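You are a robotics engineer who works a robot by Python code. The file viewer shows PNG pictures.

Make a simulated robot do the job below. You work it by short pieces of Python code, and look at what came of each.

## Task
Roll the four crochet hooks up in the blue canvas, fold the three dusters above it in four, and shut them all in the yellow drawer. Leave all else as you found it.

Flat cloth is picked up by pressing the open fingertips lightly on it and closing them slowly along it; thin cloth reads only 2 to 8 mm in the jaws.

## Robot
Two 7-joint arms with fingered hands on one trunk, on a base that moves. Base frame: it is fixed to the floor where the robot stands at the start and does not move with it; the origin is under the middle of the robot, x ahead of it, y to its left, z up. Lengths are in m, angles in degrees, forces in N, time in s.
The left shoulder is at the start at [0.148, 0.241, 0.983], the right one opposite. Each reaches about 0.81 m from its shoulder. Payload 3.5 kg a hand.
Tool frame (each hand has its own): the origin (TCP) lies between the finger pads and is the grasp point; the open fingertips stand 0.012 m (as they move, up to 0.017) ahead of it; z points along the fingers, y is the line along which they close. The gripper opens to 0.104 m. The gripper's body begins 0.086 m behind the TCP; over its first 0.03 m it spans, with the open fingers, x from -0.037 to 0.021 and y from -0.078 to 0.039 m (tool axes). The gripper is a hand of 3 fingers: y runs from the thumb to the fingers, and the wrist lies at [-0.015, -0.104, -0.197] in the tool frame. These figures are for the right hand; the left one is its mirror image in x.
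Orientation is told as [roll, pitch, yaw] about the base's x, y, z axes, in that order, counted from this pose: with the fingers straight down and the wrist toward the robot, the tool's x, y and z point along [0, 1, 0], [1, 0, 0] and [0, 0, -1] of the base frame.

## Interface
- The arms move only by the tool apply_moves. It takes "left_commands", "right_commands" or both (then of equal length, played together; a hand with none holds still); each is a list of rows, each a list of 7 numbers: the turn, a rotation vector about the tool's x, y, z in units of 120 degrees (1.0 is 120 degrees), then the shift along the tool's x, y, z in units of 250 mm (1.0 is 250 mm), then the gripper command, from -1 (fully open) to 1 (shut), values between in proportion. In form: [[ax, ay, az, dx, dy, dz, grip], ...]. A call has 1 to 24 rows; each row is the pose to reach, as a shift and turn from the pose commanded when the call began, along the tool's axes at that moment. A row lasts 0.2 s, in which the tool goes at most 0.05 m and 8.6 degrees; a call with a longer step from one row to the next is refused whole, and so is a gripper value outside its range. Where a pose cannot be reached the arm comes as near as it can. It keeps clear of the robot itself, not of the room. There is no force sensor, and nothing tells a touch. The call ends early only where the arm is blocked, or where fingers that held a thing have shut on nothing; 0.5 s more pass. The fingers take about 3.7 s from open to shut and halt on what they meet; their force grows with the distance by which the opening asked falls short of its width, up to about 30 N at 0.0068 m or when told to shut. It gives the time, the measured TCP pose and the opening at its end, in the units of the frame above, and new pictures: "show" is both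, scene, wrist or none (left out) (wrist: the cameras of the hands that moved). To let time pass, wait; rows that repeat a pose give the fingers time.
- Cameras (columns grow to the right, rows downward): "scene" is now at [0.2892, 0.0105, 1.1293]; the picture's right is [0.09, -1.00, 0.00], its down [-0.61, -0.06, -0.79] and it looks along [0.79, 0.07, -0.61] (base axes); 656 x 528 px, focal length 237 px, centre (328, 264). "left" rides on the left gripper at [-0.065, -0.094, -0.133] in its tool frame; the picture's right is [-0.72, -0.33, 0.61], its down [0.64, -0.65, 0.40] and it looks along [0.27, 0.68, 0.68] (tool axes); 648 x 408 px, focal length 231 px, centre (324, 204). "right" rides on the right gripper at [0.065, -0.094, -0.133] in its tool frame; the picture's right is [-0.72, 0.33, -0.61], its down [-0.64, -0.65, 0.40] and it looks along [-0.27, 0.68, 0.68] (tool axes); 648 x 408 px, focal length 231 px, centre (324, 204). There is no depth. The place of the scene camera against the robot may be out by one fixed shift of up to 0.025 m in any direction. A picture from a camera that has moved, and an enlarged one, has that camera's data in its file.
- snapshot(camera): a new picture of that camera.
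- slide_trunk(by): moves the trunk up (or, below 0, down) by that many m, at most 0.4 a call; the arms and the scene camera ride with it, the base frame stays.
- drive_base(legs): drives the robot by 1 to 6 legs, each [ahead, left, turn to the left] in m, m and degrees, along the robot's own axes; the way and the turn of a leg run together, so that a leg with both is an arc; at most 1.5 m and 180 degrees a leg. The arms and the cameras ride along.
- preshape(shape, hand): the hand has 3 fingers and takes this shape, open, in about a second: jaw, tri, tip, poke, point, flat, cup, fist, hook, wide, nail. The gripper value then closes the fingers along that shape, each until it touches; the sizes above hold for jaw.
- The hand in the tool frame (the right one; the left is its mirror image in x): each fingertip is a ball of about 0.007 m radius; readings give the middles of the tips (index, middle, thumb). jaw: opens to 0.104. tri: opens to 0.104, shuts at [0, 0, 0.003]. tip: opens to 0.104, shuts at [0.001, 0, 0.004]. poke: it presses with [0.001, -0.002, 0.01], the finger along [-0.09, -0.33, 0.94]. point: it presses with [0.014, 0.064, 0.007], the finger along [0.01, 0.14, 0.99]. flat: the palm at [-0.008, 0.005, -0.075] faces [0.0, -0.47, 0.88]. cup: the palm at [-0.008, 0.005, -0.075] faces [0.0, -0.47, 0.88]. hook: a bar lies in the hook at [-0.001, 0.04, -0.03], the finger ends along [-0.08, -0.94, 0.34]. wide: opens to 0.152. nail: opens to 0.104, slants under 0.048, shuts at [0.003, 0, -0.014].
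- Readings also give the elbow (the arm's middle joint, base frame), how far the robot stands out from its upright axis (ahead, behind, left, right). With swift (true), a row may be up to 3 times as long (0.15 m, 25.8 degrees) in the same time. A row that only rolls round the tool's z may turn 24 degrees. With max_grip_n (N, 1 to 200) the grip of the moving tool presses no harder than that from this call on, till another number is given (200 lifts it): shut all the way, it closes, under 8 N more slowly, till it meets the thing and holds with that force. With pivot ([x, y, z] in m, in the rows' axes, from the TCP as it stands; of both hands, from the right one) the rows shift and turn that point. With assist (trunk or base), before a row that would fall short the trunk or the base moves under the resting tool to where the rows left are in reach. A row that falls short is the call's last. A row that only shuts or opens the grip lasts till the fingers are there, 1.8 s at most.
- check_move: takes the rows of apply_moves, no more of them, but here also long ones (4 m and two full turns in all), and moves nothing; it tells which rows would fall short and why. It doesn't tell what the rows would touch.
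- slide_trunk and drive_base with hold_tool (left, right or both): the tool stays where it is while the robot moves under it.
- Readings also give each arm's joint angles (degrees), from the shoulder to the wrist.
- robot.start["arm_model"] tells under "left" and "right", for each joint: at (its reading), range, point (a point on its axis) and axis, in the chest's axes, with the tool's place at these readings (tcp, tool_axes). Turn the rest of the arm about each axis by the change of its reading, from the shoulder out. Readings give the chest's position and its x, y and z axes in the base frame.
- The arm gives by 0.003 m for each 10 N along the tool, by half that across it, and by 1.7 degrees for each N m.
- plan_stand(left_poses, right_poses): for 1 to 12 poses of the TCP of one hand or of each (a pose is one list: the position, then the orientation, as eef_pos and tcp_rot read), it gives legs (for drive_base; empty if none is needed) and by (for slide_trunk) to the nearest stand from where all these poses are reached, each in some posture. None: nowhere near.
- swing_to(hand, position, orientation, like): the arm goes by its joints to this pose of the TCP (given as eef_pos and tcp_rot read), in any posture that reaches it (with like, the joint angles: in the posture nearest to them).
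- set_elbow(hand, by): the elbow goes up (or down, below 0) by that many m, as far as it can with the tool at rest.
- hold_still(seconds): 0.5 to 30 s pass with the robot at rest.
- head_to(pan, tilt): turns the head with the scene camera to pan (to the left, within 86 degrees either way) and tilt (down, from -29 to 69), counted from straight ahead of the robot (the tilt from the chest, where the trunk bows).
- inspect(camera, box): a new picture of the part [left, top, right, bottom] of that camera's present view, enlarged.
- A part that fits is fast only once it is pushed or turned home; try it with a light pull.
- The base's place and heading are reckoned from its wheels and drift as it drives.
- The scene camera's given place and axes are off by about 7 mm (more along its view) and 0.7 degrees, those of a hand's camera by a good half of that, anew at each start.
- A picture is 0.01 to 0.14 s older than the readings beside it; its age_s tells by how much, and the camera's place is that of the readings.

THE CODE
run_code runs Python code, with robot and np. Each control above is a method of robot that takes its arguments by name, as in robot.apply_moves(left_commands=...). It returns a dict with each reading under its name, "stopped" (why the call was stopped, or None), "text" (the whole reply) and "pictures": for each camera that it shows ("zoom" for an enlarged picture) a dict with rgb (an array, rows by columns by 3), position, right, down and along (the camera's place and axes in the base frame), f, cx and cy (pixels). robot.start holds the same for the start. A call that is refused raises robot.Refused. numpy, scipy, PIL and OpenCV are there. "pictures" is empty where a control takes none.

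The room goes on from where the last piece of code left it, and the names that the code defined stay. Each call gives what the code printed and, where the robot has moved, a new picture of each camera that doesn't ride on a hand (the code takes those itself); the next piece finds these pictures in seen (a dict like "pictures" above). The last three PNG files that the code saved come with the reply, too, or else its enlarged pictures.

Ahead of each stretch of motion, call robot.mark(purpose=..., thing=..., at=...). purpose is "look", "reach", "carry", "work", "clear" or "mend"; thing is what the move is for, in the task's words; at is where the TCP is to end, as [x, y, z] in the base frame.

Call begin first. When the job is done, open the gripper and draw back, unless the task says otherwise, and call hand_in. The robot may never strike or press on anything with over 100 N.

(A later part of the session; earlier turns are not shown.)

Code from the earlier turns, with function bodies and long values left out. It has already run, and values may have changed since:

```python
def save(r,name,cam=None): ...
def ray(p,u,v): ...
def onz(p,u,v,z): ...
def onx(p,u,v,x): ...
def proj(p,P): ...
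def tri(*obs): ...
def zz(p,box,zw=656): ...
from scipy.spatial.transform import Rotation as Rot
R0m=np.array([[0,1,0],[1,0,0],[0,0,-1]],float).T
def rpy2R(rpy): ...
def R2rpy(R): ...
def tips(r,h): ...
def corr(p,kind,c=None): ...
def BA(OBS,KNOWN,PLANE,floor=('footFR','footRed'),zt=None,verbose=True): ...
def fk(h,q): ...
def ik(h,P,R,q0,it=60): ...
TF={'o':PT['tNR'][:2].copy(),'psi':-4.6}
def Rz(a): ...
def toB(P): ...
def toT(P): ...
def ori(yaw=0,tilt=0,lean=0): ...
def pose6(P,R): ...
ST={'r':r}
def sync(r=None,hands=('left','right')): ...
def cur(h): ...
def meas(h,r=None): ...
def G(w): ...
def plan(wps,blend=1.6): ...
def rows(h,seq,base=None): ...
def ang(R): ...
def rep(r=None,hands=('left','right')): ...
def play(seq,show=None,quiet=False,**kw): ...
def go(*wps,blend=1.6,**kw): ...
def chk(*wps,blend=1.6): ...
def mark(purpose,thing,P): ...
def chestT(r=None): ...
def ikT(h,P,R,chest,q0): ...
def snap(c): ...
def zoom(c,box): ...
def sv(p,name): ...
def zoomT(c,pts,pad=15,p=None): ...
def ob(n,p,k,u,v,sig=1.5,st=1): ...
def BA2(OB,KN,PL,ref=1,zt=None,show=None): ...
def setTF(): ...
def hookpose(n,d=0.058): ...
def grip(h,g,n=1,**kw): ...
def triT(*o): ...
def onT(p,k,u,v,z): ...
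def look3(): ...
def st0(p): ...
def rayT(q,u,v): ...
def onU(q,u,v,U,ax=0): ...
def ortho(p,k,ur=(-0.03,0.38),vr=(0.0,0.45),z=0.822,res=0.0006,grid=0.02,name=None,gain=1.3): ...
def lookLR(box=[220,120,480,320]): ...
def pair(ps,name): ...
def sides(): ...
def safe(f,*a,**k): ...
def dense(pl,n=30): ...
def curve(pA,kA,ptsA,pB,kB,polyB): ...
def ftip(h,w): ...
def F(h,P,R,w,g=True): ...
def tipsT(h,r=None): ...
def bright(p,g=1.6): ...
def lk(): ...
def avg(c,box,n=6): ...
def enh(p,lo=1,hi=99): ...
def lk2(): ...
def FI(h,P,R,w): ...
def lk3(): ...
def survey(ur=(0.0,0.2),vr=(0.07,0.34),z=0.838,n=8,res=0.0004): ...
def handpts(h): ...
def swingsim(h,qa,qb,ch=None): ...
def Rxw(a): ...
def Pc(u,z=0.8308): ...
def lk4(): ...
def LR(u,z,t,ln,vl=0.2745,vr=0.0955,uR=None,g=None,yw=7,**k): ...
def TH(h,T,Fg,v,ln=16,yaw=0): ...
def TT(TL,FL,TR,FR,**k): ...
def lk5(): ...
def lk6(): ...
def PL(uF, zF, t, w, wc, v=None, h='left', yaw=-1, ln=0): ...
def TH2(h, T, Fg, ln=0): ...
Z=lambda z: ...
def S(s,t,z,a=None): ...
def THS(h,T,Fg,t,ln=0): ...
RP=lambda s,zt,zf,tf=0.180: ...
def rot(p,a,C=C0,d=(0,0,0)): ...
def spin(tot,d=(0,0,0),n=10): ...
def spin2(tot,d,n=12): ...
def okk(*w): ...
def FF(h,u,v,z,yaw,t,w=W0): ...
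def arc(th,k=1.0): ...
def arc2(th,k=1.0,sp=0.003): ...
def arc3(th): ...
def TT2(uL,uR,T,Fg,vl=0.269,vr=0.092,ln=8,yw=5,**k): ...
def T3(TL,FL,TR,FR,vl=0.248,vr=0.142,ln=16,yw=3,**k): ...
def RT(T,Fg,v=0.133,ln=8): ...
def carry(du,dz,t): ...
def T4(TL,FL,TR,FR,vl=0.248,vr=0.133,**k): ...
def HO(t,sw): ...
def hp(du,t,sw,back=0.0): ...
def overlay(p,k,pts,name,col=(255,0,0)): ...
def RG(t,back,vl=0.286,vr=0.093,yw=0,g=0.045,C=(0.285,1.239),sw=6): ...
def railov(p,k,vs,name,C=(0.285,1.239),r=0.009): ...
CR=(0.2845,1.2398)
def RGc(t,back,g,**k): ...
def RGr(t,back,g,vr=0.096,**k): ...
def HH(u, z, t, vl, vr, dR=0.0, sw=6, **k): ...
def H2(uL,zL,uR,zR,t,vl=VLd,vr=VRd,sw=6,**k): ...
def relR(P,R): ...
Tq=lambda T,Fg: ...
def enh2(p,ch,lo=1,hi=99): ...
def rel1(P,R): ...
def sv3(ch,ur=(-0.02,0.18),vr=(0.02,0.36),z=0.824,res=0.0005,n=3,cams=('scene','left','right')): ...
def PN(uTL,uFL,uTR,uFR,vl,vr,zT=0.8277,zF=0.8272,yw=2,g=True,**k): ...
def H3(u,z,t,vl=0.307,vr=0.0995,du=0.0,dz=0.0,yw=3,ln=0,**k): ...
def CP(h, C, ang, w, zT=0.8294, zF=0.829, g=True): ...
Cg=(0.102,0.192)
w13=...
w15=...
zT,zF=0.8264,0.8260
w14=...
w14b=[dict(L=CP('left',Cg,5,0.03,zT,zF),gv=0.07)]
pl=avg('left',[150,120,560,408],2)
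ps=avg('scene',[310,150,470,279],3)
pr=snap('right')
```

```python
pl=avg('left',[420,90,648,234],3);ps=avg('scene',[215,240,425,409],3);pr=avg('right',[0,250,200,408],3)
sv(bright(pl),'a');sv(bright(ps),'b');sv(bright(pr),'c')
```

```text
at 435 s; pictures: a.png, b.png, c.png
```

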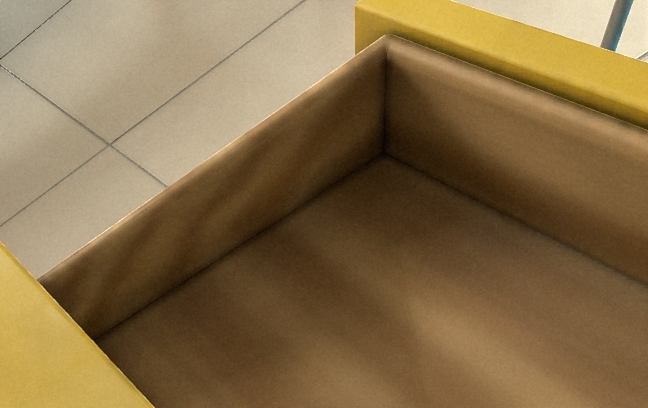

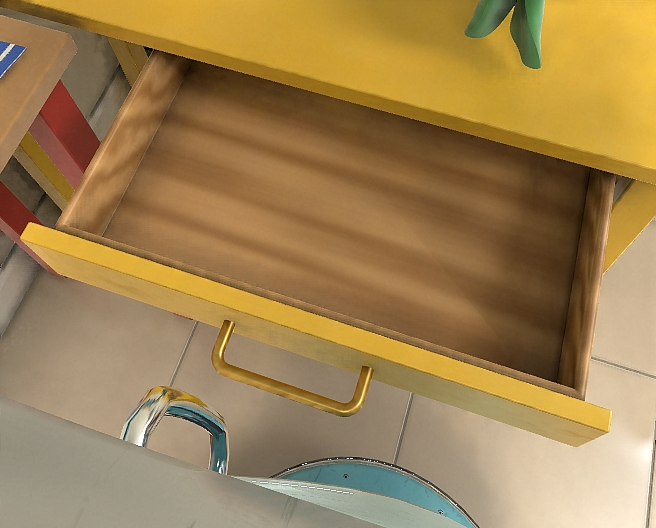

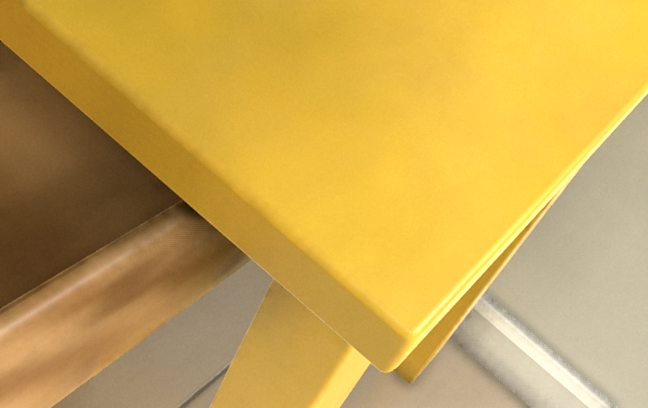

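```python
print('rim inner corner',triT((pl,'left',388,45),(ps,'scene',574,388)))
print('front top right',triT((pl,'left',357,3),(ps,'scene',610,409)))
curve(pl,'left',[(385,153),(300,208),(200,274),(110,334)],ps,'scene',[(591,168),(580,235),(568,310),(557,378),(549,430)])
for z in(0.705,0.71):print(z,[onT(ps,'scene',x,y,z).round(3) for x,y in((591,168),(557,378),(192,60),(103,235))])
for z in(0.775,0.78):print(z,[onT(ps,'scene',x,y,z).round(3) for x,y in((574,388),(66,224),(160,52),(606,174))])
```

```text
rim inner corner (array([-0.1793,  0.0865,  0.7867]), [0.0007, 0.0007])
front top right (array([-0.1875,  0.0617,  0.7928]), [0.0001, 0.0001])
(385, 153) [-0.1799  0.0851  0.7065] [0.0, 0.0]
(300, 208) [-0.1352  0.0855  0.7075] [0.0001, 0.0001]
(200, 274) [-0.0785  0.0852  0.7062] [0.0002, 0.0002]
(110, 334) [-0.022   0.0848  0.7037] [0.0003, 0.0003]
0.705 [array([0.047, 0.084, 0.705]), array([-0.156,  0.085,  0.705]), array([0.047, 0.512, 0.705]), array([-0.158,  0.51 ,  0.705])]
0.71 [array([0.044, 0.085, 0.71 ]), array([-0.158,  0.086,  0.71 ]), array([0.045, 0.509, 0.71 ]), array([-0.16 ,  0.508,  0.71 ])]
0.775 [array([-0.177,  0.085,  0.775]), array([-0.176,  0.513,  0.775]), array([0.008, 0.513, 0.775]), array([0.006, 0.084, 0.775])]
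0.78 [array([-0.178,  0.086,  0.78 ]), array([-0.177,  0.51 ,  0.78 ]), array([0.005, 0.511, 0.78 ]), array([0.004, 0.085, 0.78 ])]
at 435 s; pictures: none, as the robot has not moved
```

```python
def DL(u,v,z,t,h='left',g=None,**k):
    return dict(**{('L' if h=='left' else 'R'):([u,v,z],Rz(-90 if h=='left' else 90)@ori(0,t),g)},**k)
UQ=-0.067
w16=[DL(0.02,0.30,0.965,0,v=0.025),DL(-0.075,0.43,0.925,3,v=0.025),DL(-0.08,0.465,0.87,6,v=0.02),DL(UQ-0.003,0.47,0.825,8,v=0.012)]
w17=[DL(UQ,0.468,0.803,12,v=0.008),DL(UQ,0.45,0.788,18,v=0.008,w=5),DL(UQ,0.408,0.746,35,v=0.01,w=5),DL(UQ,0.388,0.7275,43,v=0.008,w=5)]
if okk(*w16,*w17):
    mark('carry','green duster',w17[-1]['L'][0]);r=safe(go,*w16)
    sv(bright(avg('scene',[215,200,385,337],2)),'a');sv(bright(snap('left')),'b')
```

```text
Traceback (most recent call last):
  File "code189", line 5, in <module>
    w16=[DL(0.02,0.30,0.965,0,v=0.025),DL(-0.075,0.43,0.925,3,v=0.025),DL(-0.08,0.465,0.87,6,v=0.02),DL(UQ-0.003,0.47,0.825,8,v=0.012)]
         ~~^^^^^^^^^^^^^^^^^^^^^^^^^^^
TypeError: DL() got multiple values for argument 'v'
at 435 s; pictures: none, as the robot has not moved
```

```python
rep()
```

```text
left T [0.095  0.2003 0.9683] yaw,tilt,lean [-86.8  -2.9  -0.1] err [-0.   0.4 -0.2] w 0.011 elb [-0.13  0.47  1.13] q [65.6, 12.2, -52.9, 63.8, 80.5, -74.1, -50.1]
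right T [ 0.05   -0.03    0.9599] yaw,tilt,lean [ 15.2 -25.2   8.1] err [ 0.  -0.  -0.1] w 0.0498 elb [-0.27 -0.32  1.19] q [68.1, 66.6, -94.3, 121.3, -3.9, -37.6, 94.0]
at 435 s; pictures: none, as the robot has not moved
```

```python
ps=snap('scene');pl=snap('left');pr=snap('right')
sv(bright(ps),'a');pair([bright(pl),bright(pr)],'b')
```

```text
at 435 s; pictures: a.png, b.png
```

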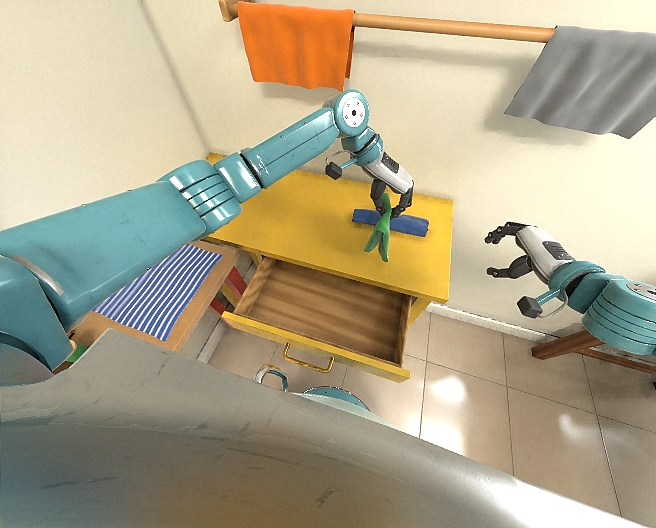

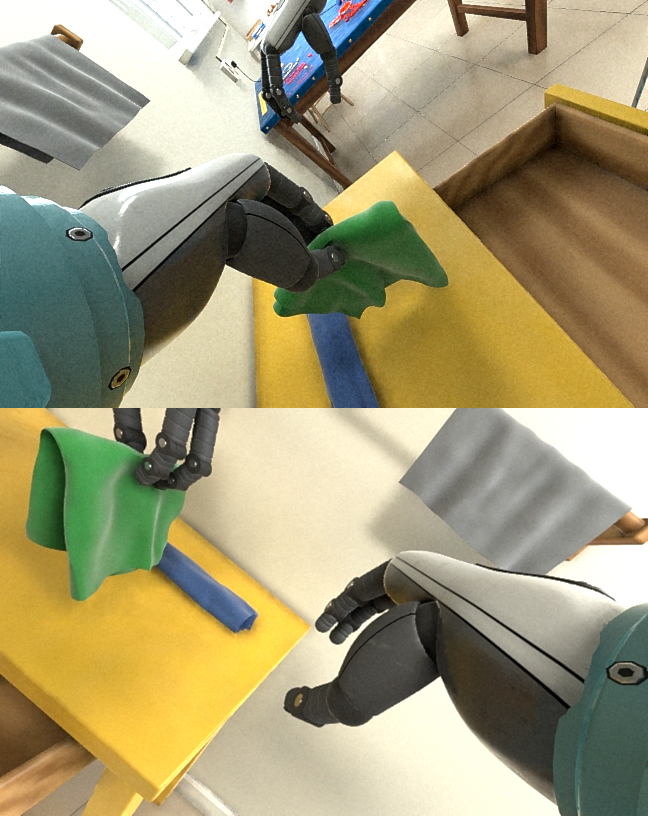

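```python
UQ=-0.067
def DL(u_,v_,z_,t,h='left',g=None,**k):
    R=Rz(-90 if h=='left' else 90)@ori(0,t)
    return dict(**{('L' if h=='left' else 'R'):(np.array([u_,v_,z_]),R,g)},**k)
p1=[DL(0.02,0.30,0.965,0,v=0.03),DL(-0.075,0.43,0.925,3,v=0.03),DL(-0.08,0.465,0.87,6,v=0.02),DL(UQ-0.003,0.47,0.83,8,v=0.012)]
p2=[DL(UQ,0.468,0.803,12),DL(UQ,0.45,0.788,18),DL(UQ,0.408,0.746,35),DL(UQ,0.388,0.7275,43)]
if okk(*p1,*p2):
    mark('carry','green duster',[UQ,0.388,0.7275])
    r=safe(go,*p1)
    ps=zoomT('scene',[[-0.2,0.53,0.7],[0.02,0.3,0.86],[0.02,0.53,0.86],[-0.2,0.3,0.7]]);pl=snap('left')
    sv(bright(ps),'a');sv(bright(pl),'b')
```

```text
rows 19 clock 438.8
left T [-0.0697  0.4699  0.8295] yaw,tilt,lean [-89.9   7.8  -0.2] err [ 0.3 -0.1 -0.5] w 0.011 elb [-0.3   0.67  1.1 ] q [31.5, 56.6, -47.4, 97.7, 85.1, -66.1, -66.5]
at 439 s; pictures: scene, a.png, b.png
```

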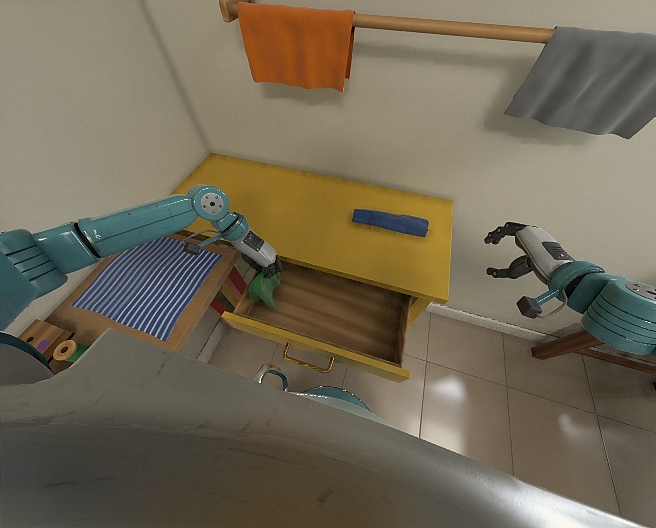

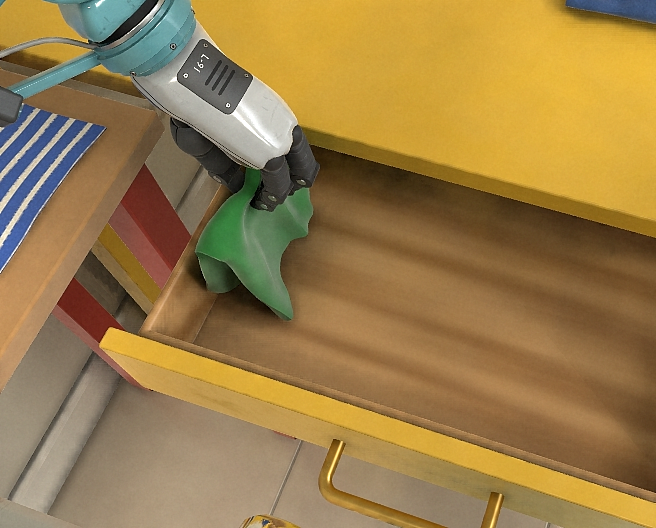

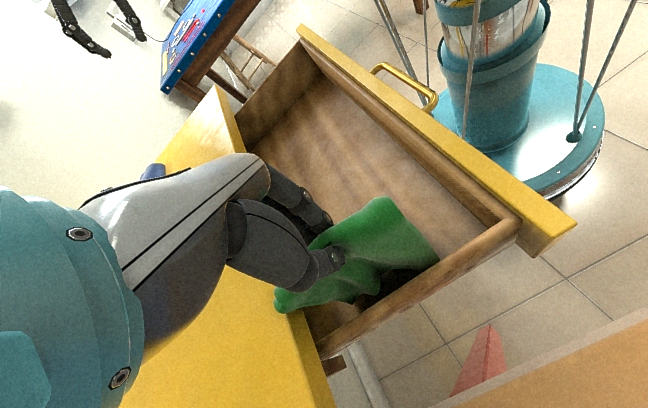

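```python
pl=avg('left',[250,170,470,330],3);ps=avg('scene',[225,240,305,315],4);pr=snap('right')
sv(bright(pl,1.2),'a');sv(bright(ps,1.8),'b');sv(bright(pr,1.2),'c')
```

```text
at 439 s; pictures: a.png, b.png, c.png
```

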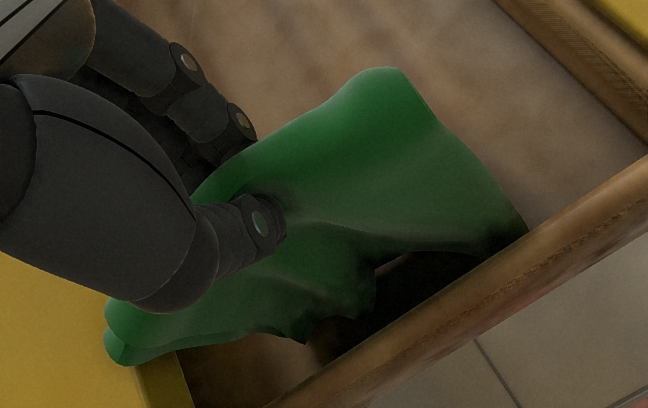

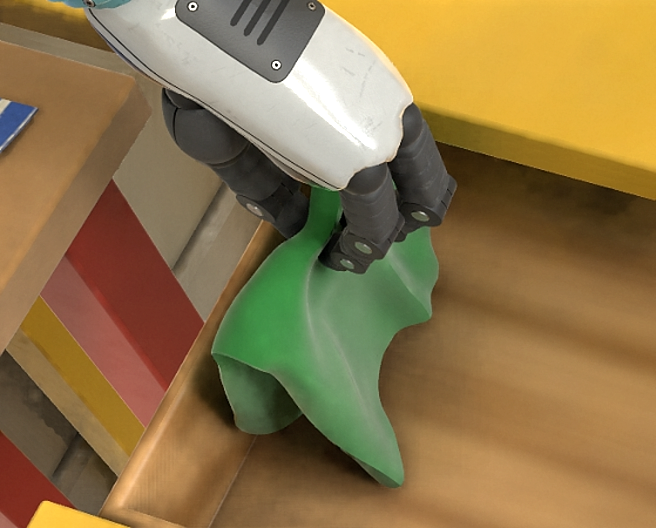

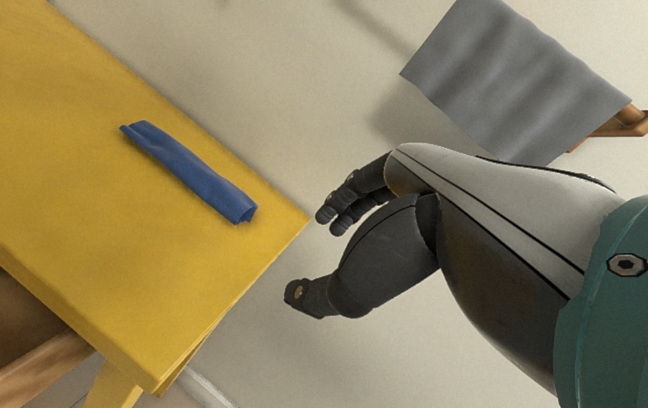

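```python
print('ridge near',triT((ps,'scene',240,358),(pl,'left',385,68)))
for nm,xy in dict(rc=(400,485),lc=(240,432),rfar=(432,318),rfar2=(437,265),rmid=(385,350)).items():
    print(nm,[onT(ps,'scene',*xy,z).round(3) for z in (0.715,0.73,0.745)])
```

```text
ridge near (array([-0.1295,  0.4678,  0.8398]), [0.0019, 0.0019])
rc [array([-0.119,  0.439,  0.715]), array([-0.124,  0.433,  0.73 ]), array([-0.129,  0.428,  0.745])]
lc [array([-0.118,  0.513,  0.715]), array([-0.123,  0.506,  0.73 ]), array([-0.127,  0.499,  0.745])]
rfar [array([-0.044,  0.458,  0.715]), array([-0.05 ,  0.452,  0.73 ]), array([-0.057,  0.446,  0.745])]
rfar2 [array([-0.019,  0.466,  0.715]), array([-0.025,  0.46 ,  0.73 ]), array([-0.032,  0.454,  0.745])]
rmid [array([-0.064,  0.471,  0.715]), array([-0.07 ,  0.465,  0.73 ]), array([-0.076,  0.459,  0.745])]
at 439 s; pictures: none, as the robot has not moved
```

```python
p1=[DL(UQ-0.002,0.462,0.822,25,v=0.008,w=6),DL(UQ-0.002,0.452,0.812,42,v=0.008,w=6)]
p2=[DL(UQ,0.41,0.77,45),DL(UQ,0.36,0.7275,45)]
if okk(*p1,*p2):
    r=safe(go,*p1)
    ps=avg('scene',[230,240,320,320],4);pl=snap('left')
    sv(bright(ps,1.8),'a');sv(bright(pl,1.2),'b')
```

```text
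rows 8 clock 441.4
left T [-0.0686  0.4522  0.8123] yaw,tilt,lean [-89.9  42.1   0.1] err [0.4 0.2 0.3] w 0.011 elb [-0.24  0.6   1.07] q [42.1, 40.5, -64.1, 100.5, 47.4, -89.0, -37.0]
at 441 s; pictures: scene, a.png, b.png
```

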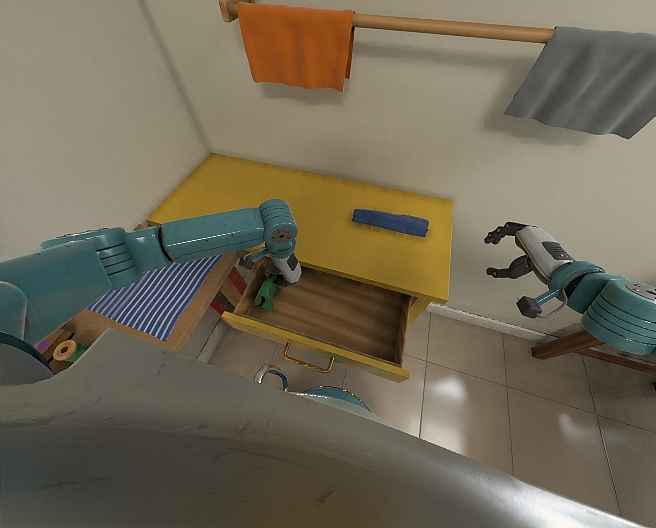

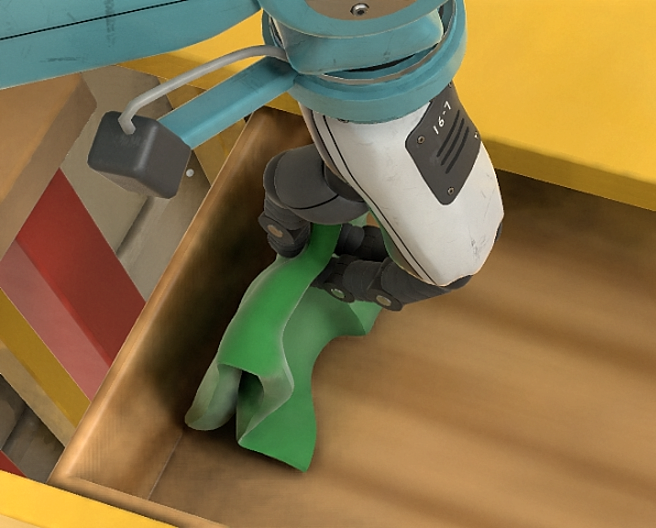

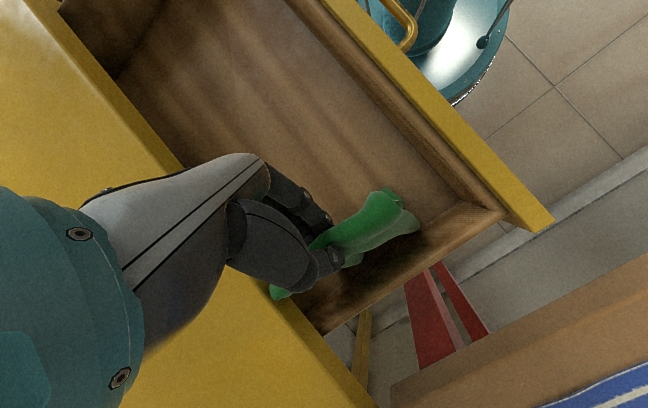

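```python
print([onT(ps,'scene',*xy,0.708).round(3) for xy in [(305,470),(238,445),(188,425),(365,333)]])
p1=[DL(UQ-0.002,0.422,0.806,43,v=0.012),DL(UQ-0.002,0.392,0.787,43,v=0.012),DL(UQ-0.002,0.37,0.76,43,v=0.012)]
p2=[DL(UQ,0.356,0.7275,43)]
if okk(*p1,*p2):
    mark('carry','green duster',[UQ,0.356,0.7275])
    r=safe(go,*p1)
    ps=avg('scene',[240,245,340,330],4);pl=snap('left')
    sv(bright(ps,1.8),'a');sv(bright(pl,1.2),'b')
```

```text
[array([-0.127,  0.449,  0.708]), array([-0.125,  0.482,  0.708]), array([-0.123,  0.508,  0.708]), array([-0.057,  0.45 ,  0.708])]
rows 11 clock 443.9
left T [-0.0691  0.3698  0.7599] yaw,tilt,lean [-89.9  43.    0. ] err [-0.1 -0.2 -0.1] w 0.011 elb [-0.22  0.53  1.04] q [41.4, 24.7, -69.3, 86.9, 39.6, -86.7, -32.9]
at 444 s; pictures: scene, a.png, b.png
```

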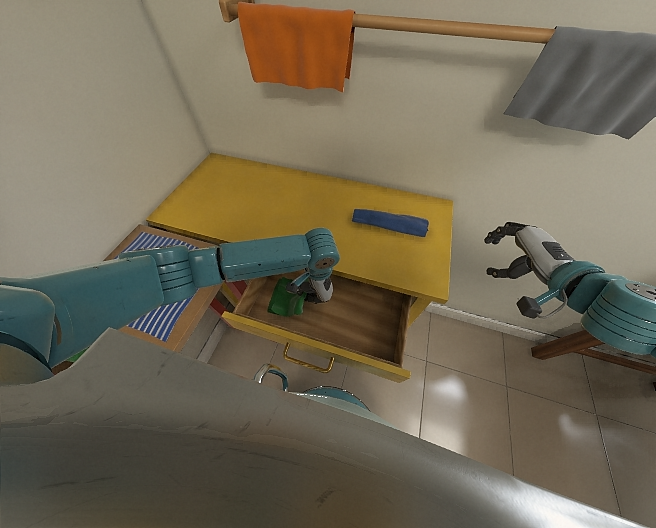

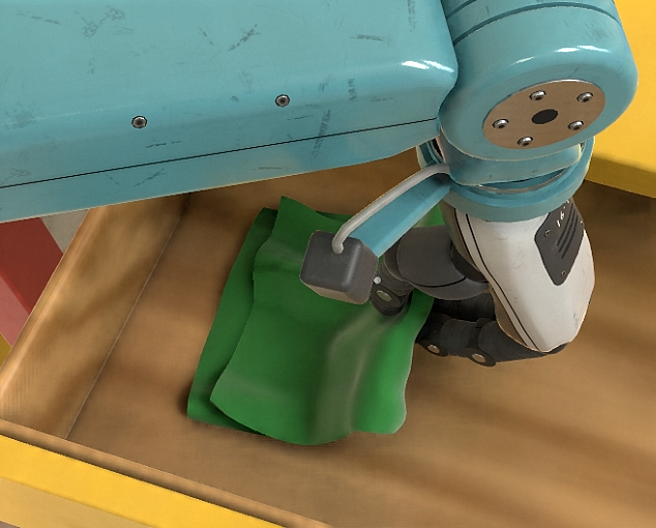

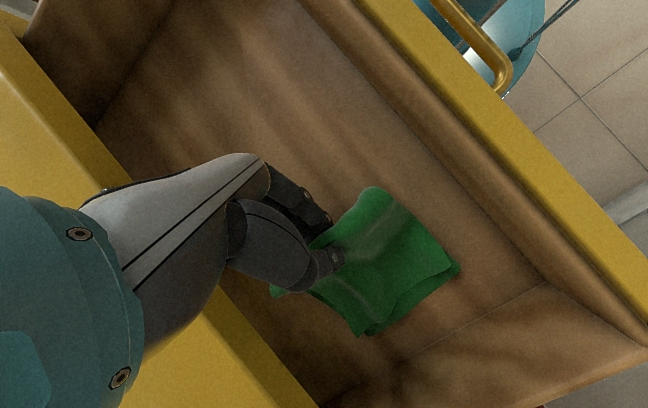

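```python
def DF(u_,v_,z_,t,w,h='left',**k):
    R=Rz(-90 if h=='left' else 90)@ori(0,t)
    return dict(**{('L' if h=='left' else 'R'):F(h,[u_,v_,z_],R,w)},**k)
p1=[DL(UQ-0.002,0.358,0.742,43,v=0.01),DL(UQ-0.002,0.353,0.7275,43,v=0.008)]
Pq,Rq,_=p1[-1]['L'];f0=Pq+Rq@ftip('left',0.011);print(f0)
p2=[DF(f0[0],f0[1]-0.004,0.7155,40,0.018,gv=0.12,v=0.005),DF(f0[0],f0[1]-0.035,0.7155,24,0.026,v=0.008),DF(f0[0],f0[1]-0.068,0.7165,20,0.028,v=0.01),DF(f0[0]-0.005,f0[1]-0.08,0.76,12,0.034,v=0.02),DF(f0[0]-0.01,f0[1]-0.06,0.86,0,0.04,v=0.035)]
if okk(*p1,*p2):
    r=safe(go,*p1)
    mark('clear','green duster',p2[-1]['L'][0])
    r=safe(go,*p2)
    ps=avg('scene',[240,245,340,330],4);pl=snap('left')
    sv(bright(ps,1.8),'a');sv(bright(pl,1.4),'b')
```

```text
[-0.0665  0.3466  0.716 ]
rows 6 clock 445.5
left T [-0.0692  0.3527  0.7279] yaw,tilt,lean [-89.9  42.9   0.1] err [-0.2 -0.3  0.4] w 0.011 elb [-0.22  0.5   1.03] q [40.3, 19.9, -70.8, 78.7, 37.4, -82.0, -33.7]
rows 16 clock 449.1
left T [-0.0789  0.3135  0.8643] yaw,tilt,lean [-89.9  -0.2  -0.2] err [ 0.1 -0.1  0.3] w 0.0388 elb [-0.26  0.61  1.06] q [34.3, 42.2, -50.1, 107.8, 74.8, -66.6, -46.0]
at 449 s; pictures: scene, a.png, b.png
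```

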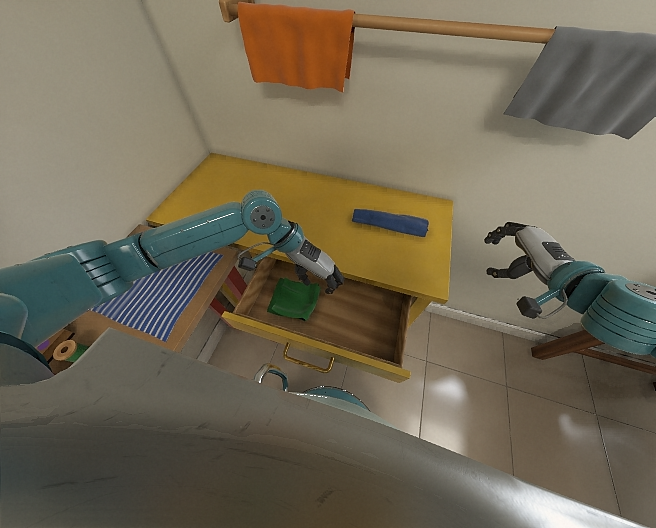

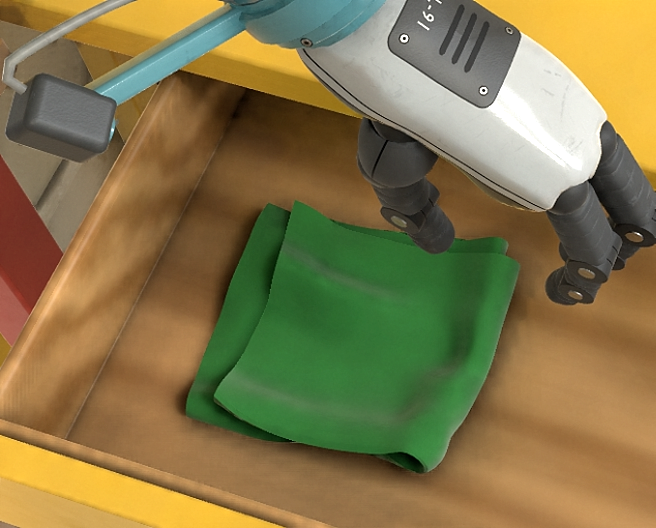

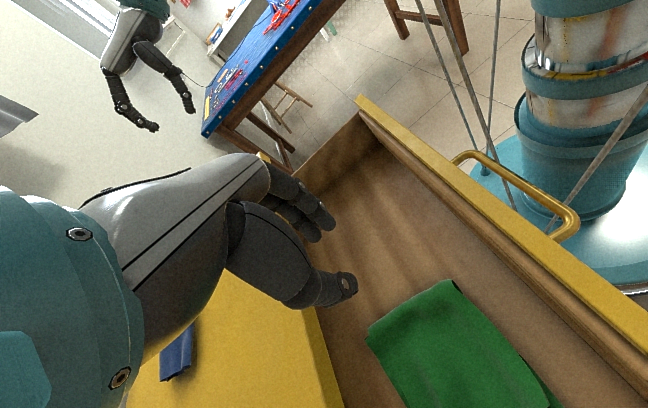

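```python
ortho(bright(ps,1.5),'scene',ur=(-0.16,0.02),vr=(0.28,0.52),z=0.714,res=0.0004,name='a',gain=1)
po=avg('scene',[228,0,368,112],5);sv(bright(po,1.5),'b')
print(chestT()[0])
```

```text
[-0.4174  0.1869  1.2618]
at 449 s; pictures: a.png, b.png
```

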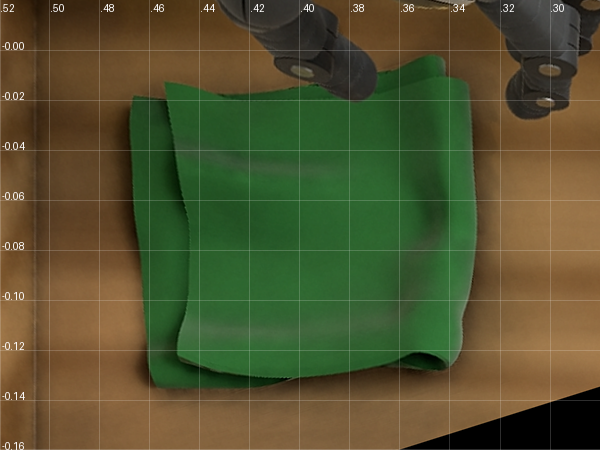

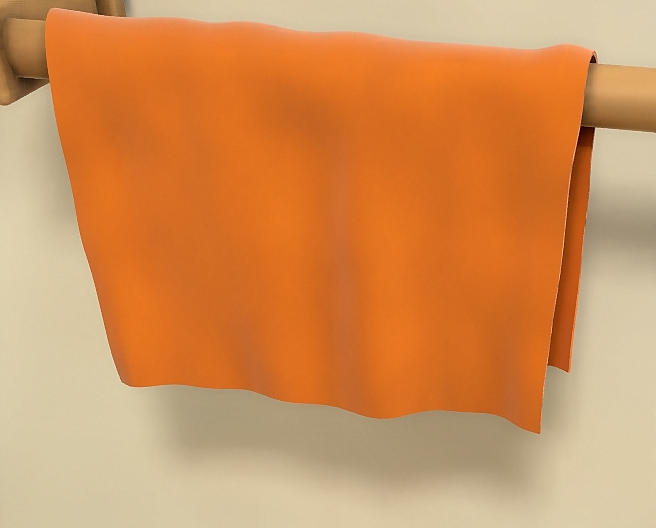

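```python
def onV(p,k,x,y,v):
    o,d=ray(corr(p,k),x,y);o=toT(o);d=Rz(TF['psi']).T@d;return o+d*(v-o[1])/d[1]
def onU(p,k,x,y,u):
    o,d=ray(corr(p,k),x,y);o=toT(o);d=Rz(TF['psi']).T@d;return o+d*(u-o[0])/d[0]
print('cam',toT(corr(po,'scene')['position']))
print('right edge at rail front',onU(po,'scene',584,95,0.274),' left',onU(po,'scene',46,45,0.274))
for nm,xy in dict(FR=(540,433),BR=(569,373),FL=(122,383),FM=(380,418)).items():
    print(nm,[onU(po,'scene',*xy,u).round(4) for u in (0.26,0.274,0.295,0.305)])
railov(po,'scene',[0.33,0.35,0.59,0.60],'a')
def RO(t,back,g,vl,vr,swl=6,swr=6,C=CR,**k):
    o={}
    for key,v_,s in(('L',vl,-swl),('R',vr,swr)):
        R=ori(0,t)@Rot.from_euler('y',s,degrees=True).as_matrix();o[key]=(np.array([C[0],v_,C[1]])-R[:,2]*back,R,g)
    return dict(**o,**k)
d=RO(-50,-0.004,0,0.568,0.372)
```

```text
cam [-0.3216  0.208   1.3703]
right edge at rail front [0.274  0.3502 1.243 ]  left [0.274  0.5862 1.2448]
FR [array([0.26  , 0.3587, 1.132 ]), array([0.274 , 0.3623, 1.1263]), array([0.295 , 0.3678, 1.1177]), array([0.305 , 0.3704, 1.1136])]
BR [array([0.26  , 0.3464, 1.1569]), array([0.274 , 0.3497, 1.1518]), array([0.295 , 0.3547, 1.1441]), array([0.305 , 0.3571, 1.1404])]
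FL [array([0.26  , 0.5777, 1.1292]), array([0.274 , 0.5866, 1.1234]), array([0.295 , 0.6   , 1.1147]), array([0.305 , 0.6063, 1.1105])]
FM [array([0.26  , 0.439 , 1.1292]), array([0.274 , 0.4445, 1.1234]), array([0.295 , 0.4529, 1.1147]), array([0.305 , 0.4568, 1.1106])]
at 449 s; pictures: a.png
```

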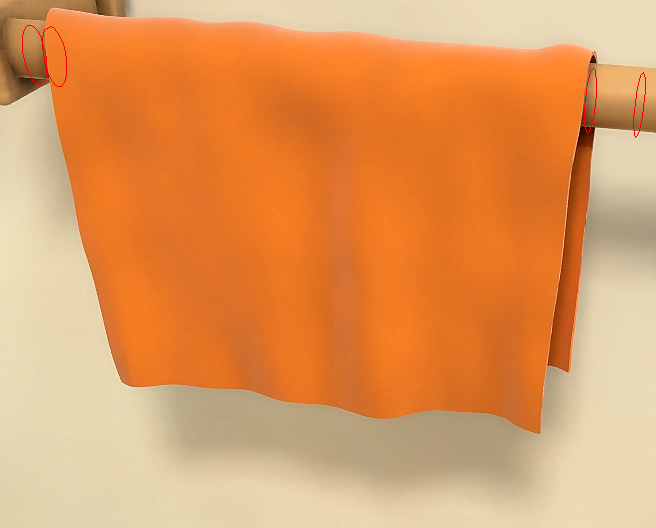

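```python
def R2rpy(R):
    return Rot.from_matrix(R@R0m.T).as_euler('xyz',degrees=True)
def pose(x):
    P,R=x[0],x[1];return [*map(float,toB(np.array(P,float))),*map(float,R2rpy(Rz(TF['psi'])@R))]
vl,vr=0.565,0.373
W=[RO(-44,-0.004,0,vl,vr),RO(-44,0.06,0,vl,vr),HH(0.17,1.29,-45,vl,vr),HH(0.125,1.10,-30,vl-0.03,vr-0.03),H2(0.16,0.95,0.16,0.95,-22,vl-0.04,vr-0.04),H2(0.02,0.8365,0.02,0.8365,-44,vl-0.04,vr-0.04)]
x=robot.plan_stand(left_poses=[pose(w['L']) for w in W],right_poses=[pose(w['R']) for w in W]);print(x['text'])
for w in W:
    for k in 'LR':
        P,R=w[k][:2];print(k,(P+R@np.array([0.015 if k=='L' else -0.015,-0.104,-0.197])).round(3),end=' ')
    print()
print(ST['r']['text'])
```

```text
legs: [[0.075, 0.15, 0.0]]
by: 0.0
L [0.077 0.6   1.304] R [0.077 0.338 1.304] 
L [0.033 0.607 1.35 ] R [0.033 0.331 1.35 ] 
L [-0.041  0.601  1.354] R [-0.041  0.337  1.354] 
L [-0.062  0.571  1.216] R [-0.062  0.307  1.216] 
L [-0.009  0.561  1.091] R [-0.009  0.297  1.091] 
L [-0.19   0.561  0.904] R [-0.19   0.297  0.904] 
clock: 449.1
left_eef_pos: [0.5474, 0.1015, 0.8643]
left_tcp_rot: [-0.2, -0.2, -94.8]
left_width: 0.0388
left_shape: jaw
left_fingertips: [[-0.0066, 0.0278, 0.0039], [0.0111, 0.0273, 0.0038], [-0.0005, -0.028, 0.0033]]
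left_joint angles: [34.3, 42.2, -50.1, 107.8, 74.8, -66.6, -46.0]
left_elbow: [0.388, 0.416, 1.061]
right_eef_pos: [0.6464, -0.2519, 0.9598]
right_tcp_rot: [8.9, -24.8, 6.5]
right_width: 0.0498
right_shape: jaw
right_fingertips: [[0.0063, 0.0324, 0.0033], [-0.0109, 0.0324, 0.0035], [0.0006, -0.0329, 0.003]]
right_joint angles: [67.9, 66.5, -94.3, 121.1, -4.1, -37.5, 94.1]
right_elbow: [0.304, -0.513, 1.191]
left joints allow a turn about the tool's z of: [170.0, -140.0]
trunk travel left (down, up): [-0.355, 0.399]
robot x, y, heading: [0.1709, 0.0065, -4.8]
stands out: [0.55, 0.24, 0.5, 0.57]
chest position: [0.1993, 0.0042, 1.2618]
chest axes: [[0.9925, -0.0859, -0.0871], [0.0862, 0.9963, 0.0], [0.0868, -0.0075, 0.9962]]
head pan, tilt: [18.0, 57.9]
at 449 s; pictures: scene
```

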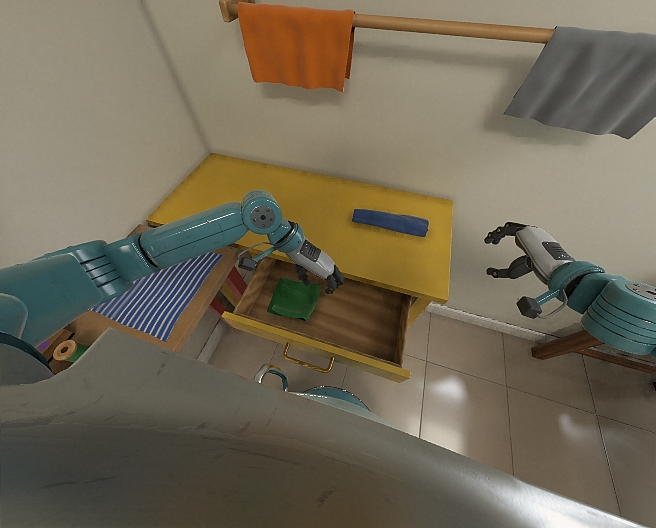

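```python
am=robot.start['arm_model']
print({k:(v if k!='joints' else None) for k,v in am['right'].items()} if isinstance(am['right'],dict) else am['right'])
pl=avg('left',[400,0,648,260],3);sv(bright(pl,1.3),'a')
pl0=snap('left');sv(bright(pl0,1.3),'b')
ps=avg('scene',[230,330,400,440],3);sv(bright(ps),'c')
```

```text
{'at': [125.65, 51.77, -72.88, 125.7, -101.61, 97.21, -108.93], 'range': [[-66.0, 170.0], [-23.0, 147.0], [-147.0, 147.0], [2.0, 144.0], [-164.0, 164.0], [-115.0, 115.0], [-172.0, 172.0]], 'point': [[0.02, -0.1735, 0.0], [0.02, -0.2405, 0.0], [0.0655, -0.3116, 0.0326], [0.1842, -0.4605, 0.1282], [0.2089, -0.3852, 0.1782], [0.2208, -0.2076, 0.2424], [0.2675, -0.2075, 0.2133]], 'axis': [[0.0, -1.0, 0.0], [0.5829, 0.0, -0.8126], [0.5028, -0.7856, 0.3607], [-0.7449, -0.1821, 0.6418], [0.0627, 0.9386, 0.3391], [-0.5007, 0.3235, -0.8029], [0.8486, 0.0007, -0.529]], 'slides': [False, False, False, False, False, False, False], 'tcp': [0.3891, -0.1923, 0.0959], 'tool_axes': [[-0.0011, 1.0, -0.0003], [0.9332, 0.0011, 0.3594], [0.3594, 0.0001, -0.9332]]}
at 449 s; pictures: a.png, b.png, c.png
```

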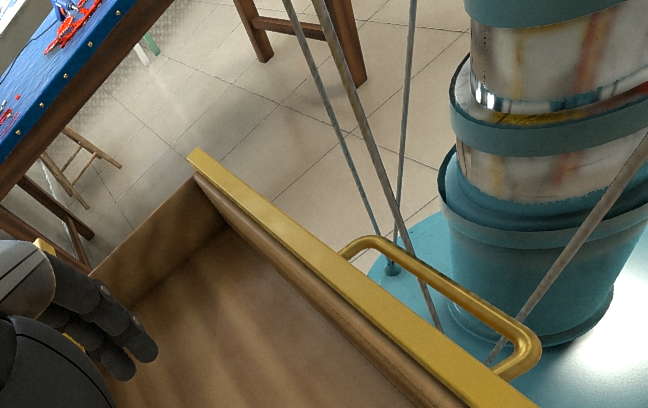

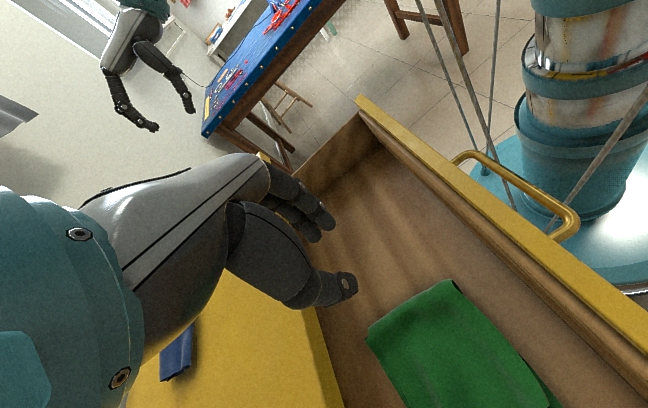

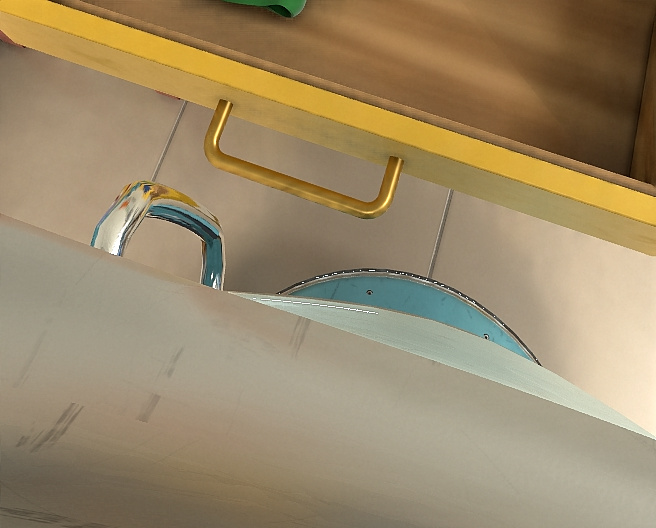

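```python
mark('reach','orange duster',[0.2845,0.565,1.24])
r=robot.drive_base(legs=[[0,0.11,0]]);ST['r']=r;sync();print(r['stopped'],r['robot x, y, heading'],chestT()[0]);rep()
ps=snap('scene')
pts=[[0,0,0.82],[0.371,0,0.82],[0.371,0.917,0.82],[0,0.917,0.82],[0,0.3,0.82],[0,0.6,0.82]]
pz=avg('scene',[300,170,520,350],3);overlay(bright(pz),'scene',pts,'a')
po=avg('scene',[255,0,405,120],5);railov(po,'scene',[0.33,0.35,0.59,0.60],'b')
```

```text
None [0.1792, 0.1207, -4.9] [-0.4173  0.3006  1.2618]
left T [-0.0787  0.4273  0.8638] yaw,tilt,lean [-89.9  -0.1  -0.2] err [0. 0. 0.] w 0.0388 elb [-0.26  0.73  1.06] q [34.3, 42.1, -50.2, 107.7, 74.7, -66.7, -46.0]
right T [0.0502 0.0838 0.9602] yaw,tilt,lean [ 15.1 -25.2   8. ] err [0. 0. 0.] w 0.0498 elb [-0.27 -0.21  1.19] q [67.9, 66.5, -94.3, 121.2, -4.1, -37.5, 94.1]
at 451 s; pictures: scene, a.png, b.png
```

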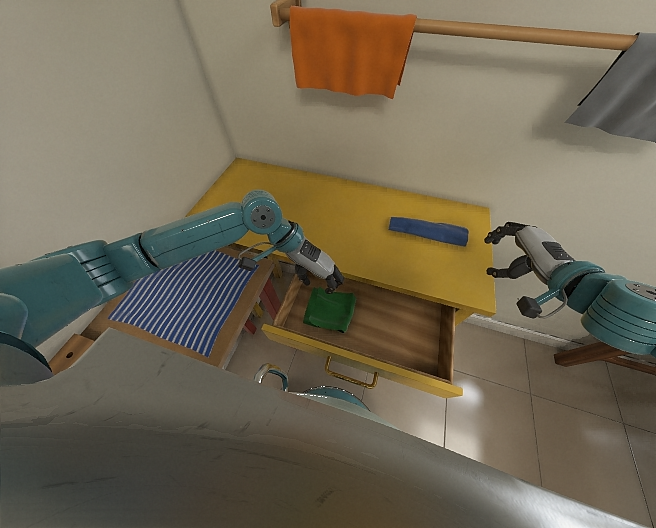

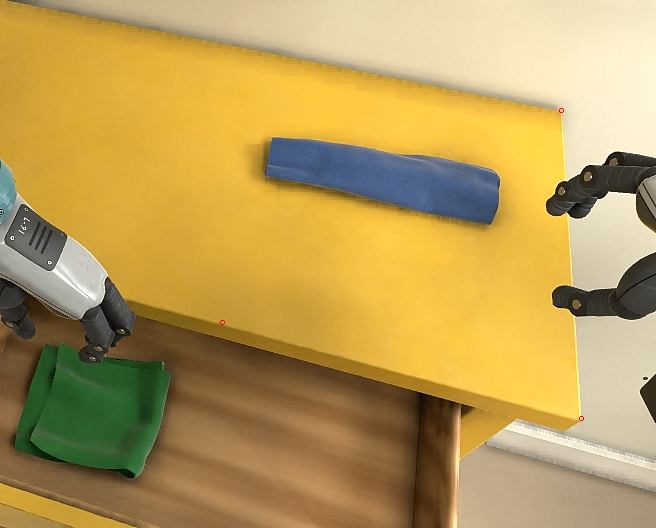

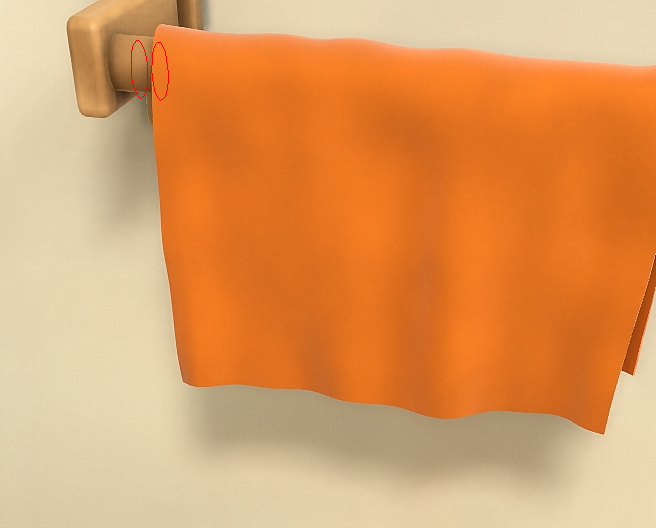

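```python
old=dict(FR=((0.26,0.3587,1.132),(0.305,0.3704,1.1136)),BR=((0.26,0.3464,1.1569),(0.305,0.3571,1.1404)),FL=((0.26,0.5777,1.1292),(0.305,0.6063,1.1105)))
for nm,xy in dict(FR=(604,433),BR=(634,375),FL=(183,382)).items():
    a,b=map(np.array,old[nm]);us=np.linspace(0.24,0.33,181)
    e=[np.linalg.norm(a+(b-a)*(u-0.26)/0.045-onU(po,'scene',*xy,u)) for u in us];i=int(np.argmin(e));print(nm,onU(po,'scene',*xy,us[i]).round(4),round(e[i],4))
print(onU(po,'scene',152,60,0.274),onU(po,'scene',112,60,0.2845))
vl,vr=0.563,0.373
g0=G(0.048)
a1=dict(L=([-0.02,0.50,1.02],ori(-45,-20),g0),R=([0.07,0.18,1.08],ori(10,-32),g0))
a2=RO(-44,0.11,g0,vl,vr,swr=9)
a3=RO(-44,0.05,g0,vl,vr,swr=9,v=0.02)
a4=RO(-44,-0.004,g0,vl,vr,swr=9)
print(a2['L'][0],a3['L'][0])
print(okk(a1,a2,a3,a4))
```

```text
FR [0.282  0.3644 1.1233] 0.0003
BR [0.305  0.3571 1.1408] 0.0004
FL [0.2875 0.5952 1.1181] 0.0004
[0.274  0.5885 1.2448] [0.2845 0.6128 1.2415]
[0.2085 0.5745 1.3185] [0.25   0.5682 1.2756]
True
at 451 s; pictures: scene
```

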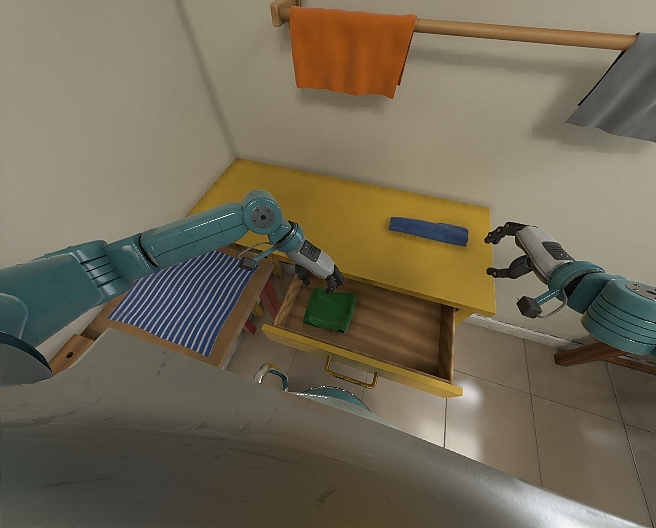

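```python
g0=G(0.042);TO=-40
a1=dict(L=([-0.01,0.51,1.04],ori(-45,-20),g0),R=([0.08,0.19,1.10],ori(10,-32),g0))
a2=RO(TO,0.0,g0,vl,vr,swr=9,C=(0.19,1.295))
a3=RO(TO,0.035,g0,vl,vr,swr=9,v=0.025)
if okk(a1,a2,a3):
    mark('reach','orange duster',[0.2845,vl,1.24])
    r=safe(go,a1,a2,a3)
    pl=snap('left');pr=snap('right')
    zl=zoomT('left',[[0.2845,0.52,1.24],[0.2845,0.62,1.24],cur('left')[0]],pad=30,p=pl);zr=zoomT('right',[[0.2845,0.32,1.24],[0.2845,0.42,1.24],cur('right')[0]],pad=30,p=pr)
    A=railov(zl,'left',[0.563,0.589,0.60,0.61],'a');B=railov(zr,'right',[0.32,0.335,0.35,0.373],'b')
```

```text
rows 20 clock 454.9
left T [0.2621 0.5666 1.2667] yaw,tilt,lean [ -4.1 -40.1  -4.5] err [-0.  -0.1  0.2] w 0.0403 elb [-0.15  0.69  1.18] q [70.9, 31.6, -28.7, 84.8, 29.5, -58.6, 25.2]
right T [0.2624 0.3673 1.266 ] yaw,tilt,lean [  6.  -40.1   6.7] err [ 0.2 -0.2 -0.3] w 0.0426 elb [-0.1   0.1   1.29] q [99.3, -1.8, -78.1, 58.9, 21.1, -58.6, 73.7]
at 455 s; pictures: scene, a.png, b.png
```

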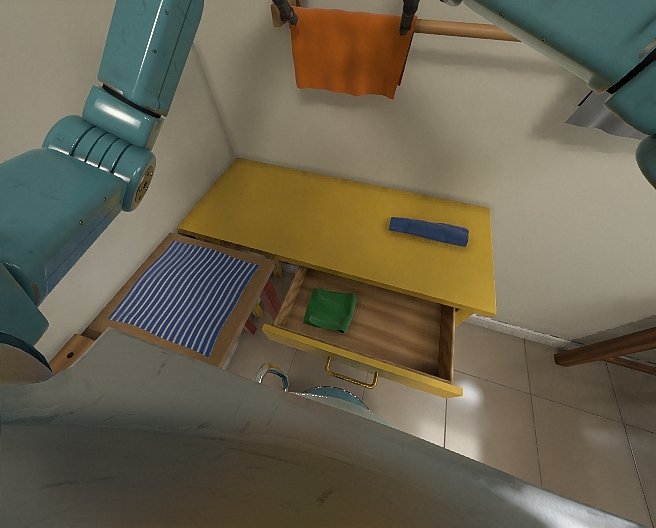

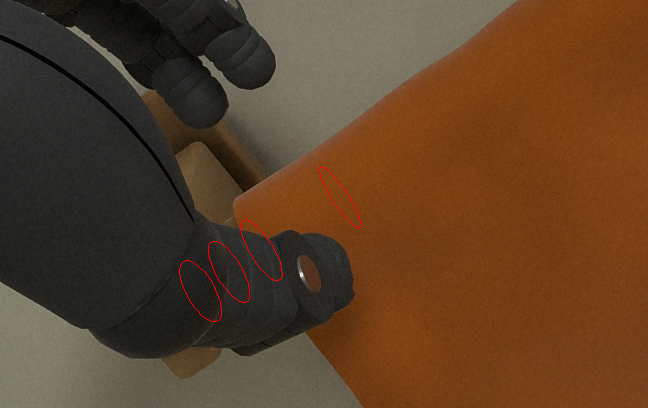

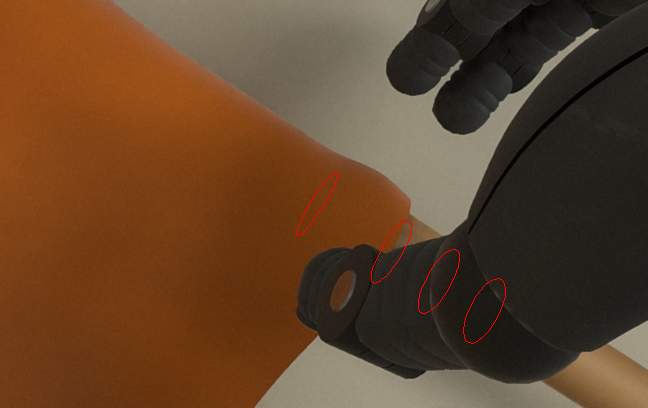

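```python
CO=(0.2845,1.2413)
r=safe(go,RO(TO,-0.004,g0,vl,vr,swr=9,C=CO,v=0.012),max_grip_n=5)
r=safe(go,RO(TO,-0.004,G(0.018),vl,vr,swr=9,C=CO,gv=0.11),RO(TO,-0.004,1,vl,vr,swr=9,C=CO,gv=0.2),dict(n=2),max_grip_n=5)
pl=snap('left');pr=snap('right')
zl=zoomT('left',[[0.2845,0.52,1.24],[0.2845,0.62,1.24],cur('left')[0]],pad=30,p=pl);zr=zoomT('right',[[0.2845,0.32,1.24],[0.2845,0.42,1.24],cur('right')[0]],pad=30,p=pr)
pair([bright(zl,1.3),bright(zr,1.3)],'a')
print(tipsT('left').round(4),tipsT('right').round(4))
```

```text
rows 5 clock 456.3
left T [0.2874 0.5626 1.2386] yaw,tilt,lean [ -4.1 -40.1  -4.5] err [0.3 0.  0.3] w 0.0403 elb [-0.14  0.67  1.17] q [70.2, 28.9, -29.9, 78.0, 27.9, -52.5, 23.8]
right T [0.2868 0.3738 1.2387] yaw,tilt,lean [  5.9 -40.2   6.7] err [-0.3  0.2  0.4] w 0.0426 elb [-0.1   0.12  1.29] q [99.5, -6.2, -84.4, 47.6, 22.7, -50.2, 76.6]
rows 10 clock 459.2
left T [0.2877 0.5629 1.2382] yaw,tilt,lean [ -4.  -40.1  -4.5] err [ 0.7  0.3 -0.1] w 0.0255 elb [-0.14  0.67  1.17] q [70.1, 28.9, -29.9, 78.1, 27.8, -52.4, 23.9]
right T [0.2876 0.3734 1.2383] yaw,tilt,lean [  5.9 -40.2   6.7] err [ 0.6 -0.3  0. ] w 0.0213 elb [-0.1   0.12  1.29] q [99.5, -6.2, -84.4, 47.6, 22.6, -50.2, 76.7]
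[[0.3033 0.5564 1.2468]
 [0.3055 0.5732 1.2479]
 [0.277  0.5627 1.2278]] [[0.3028 0.3797 1.2465]
 [0.3046 0.3629 1.2458]
 [0.2778 0.374  1.2278]]
at 460 s; pictures: scene, a.png
```

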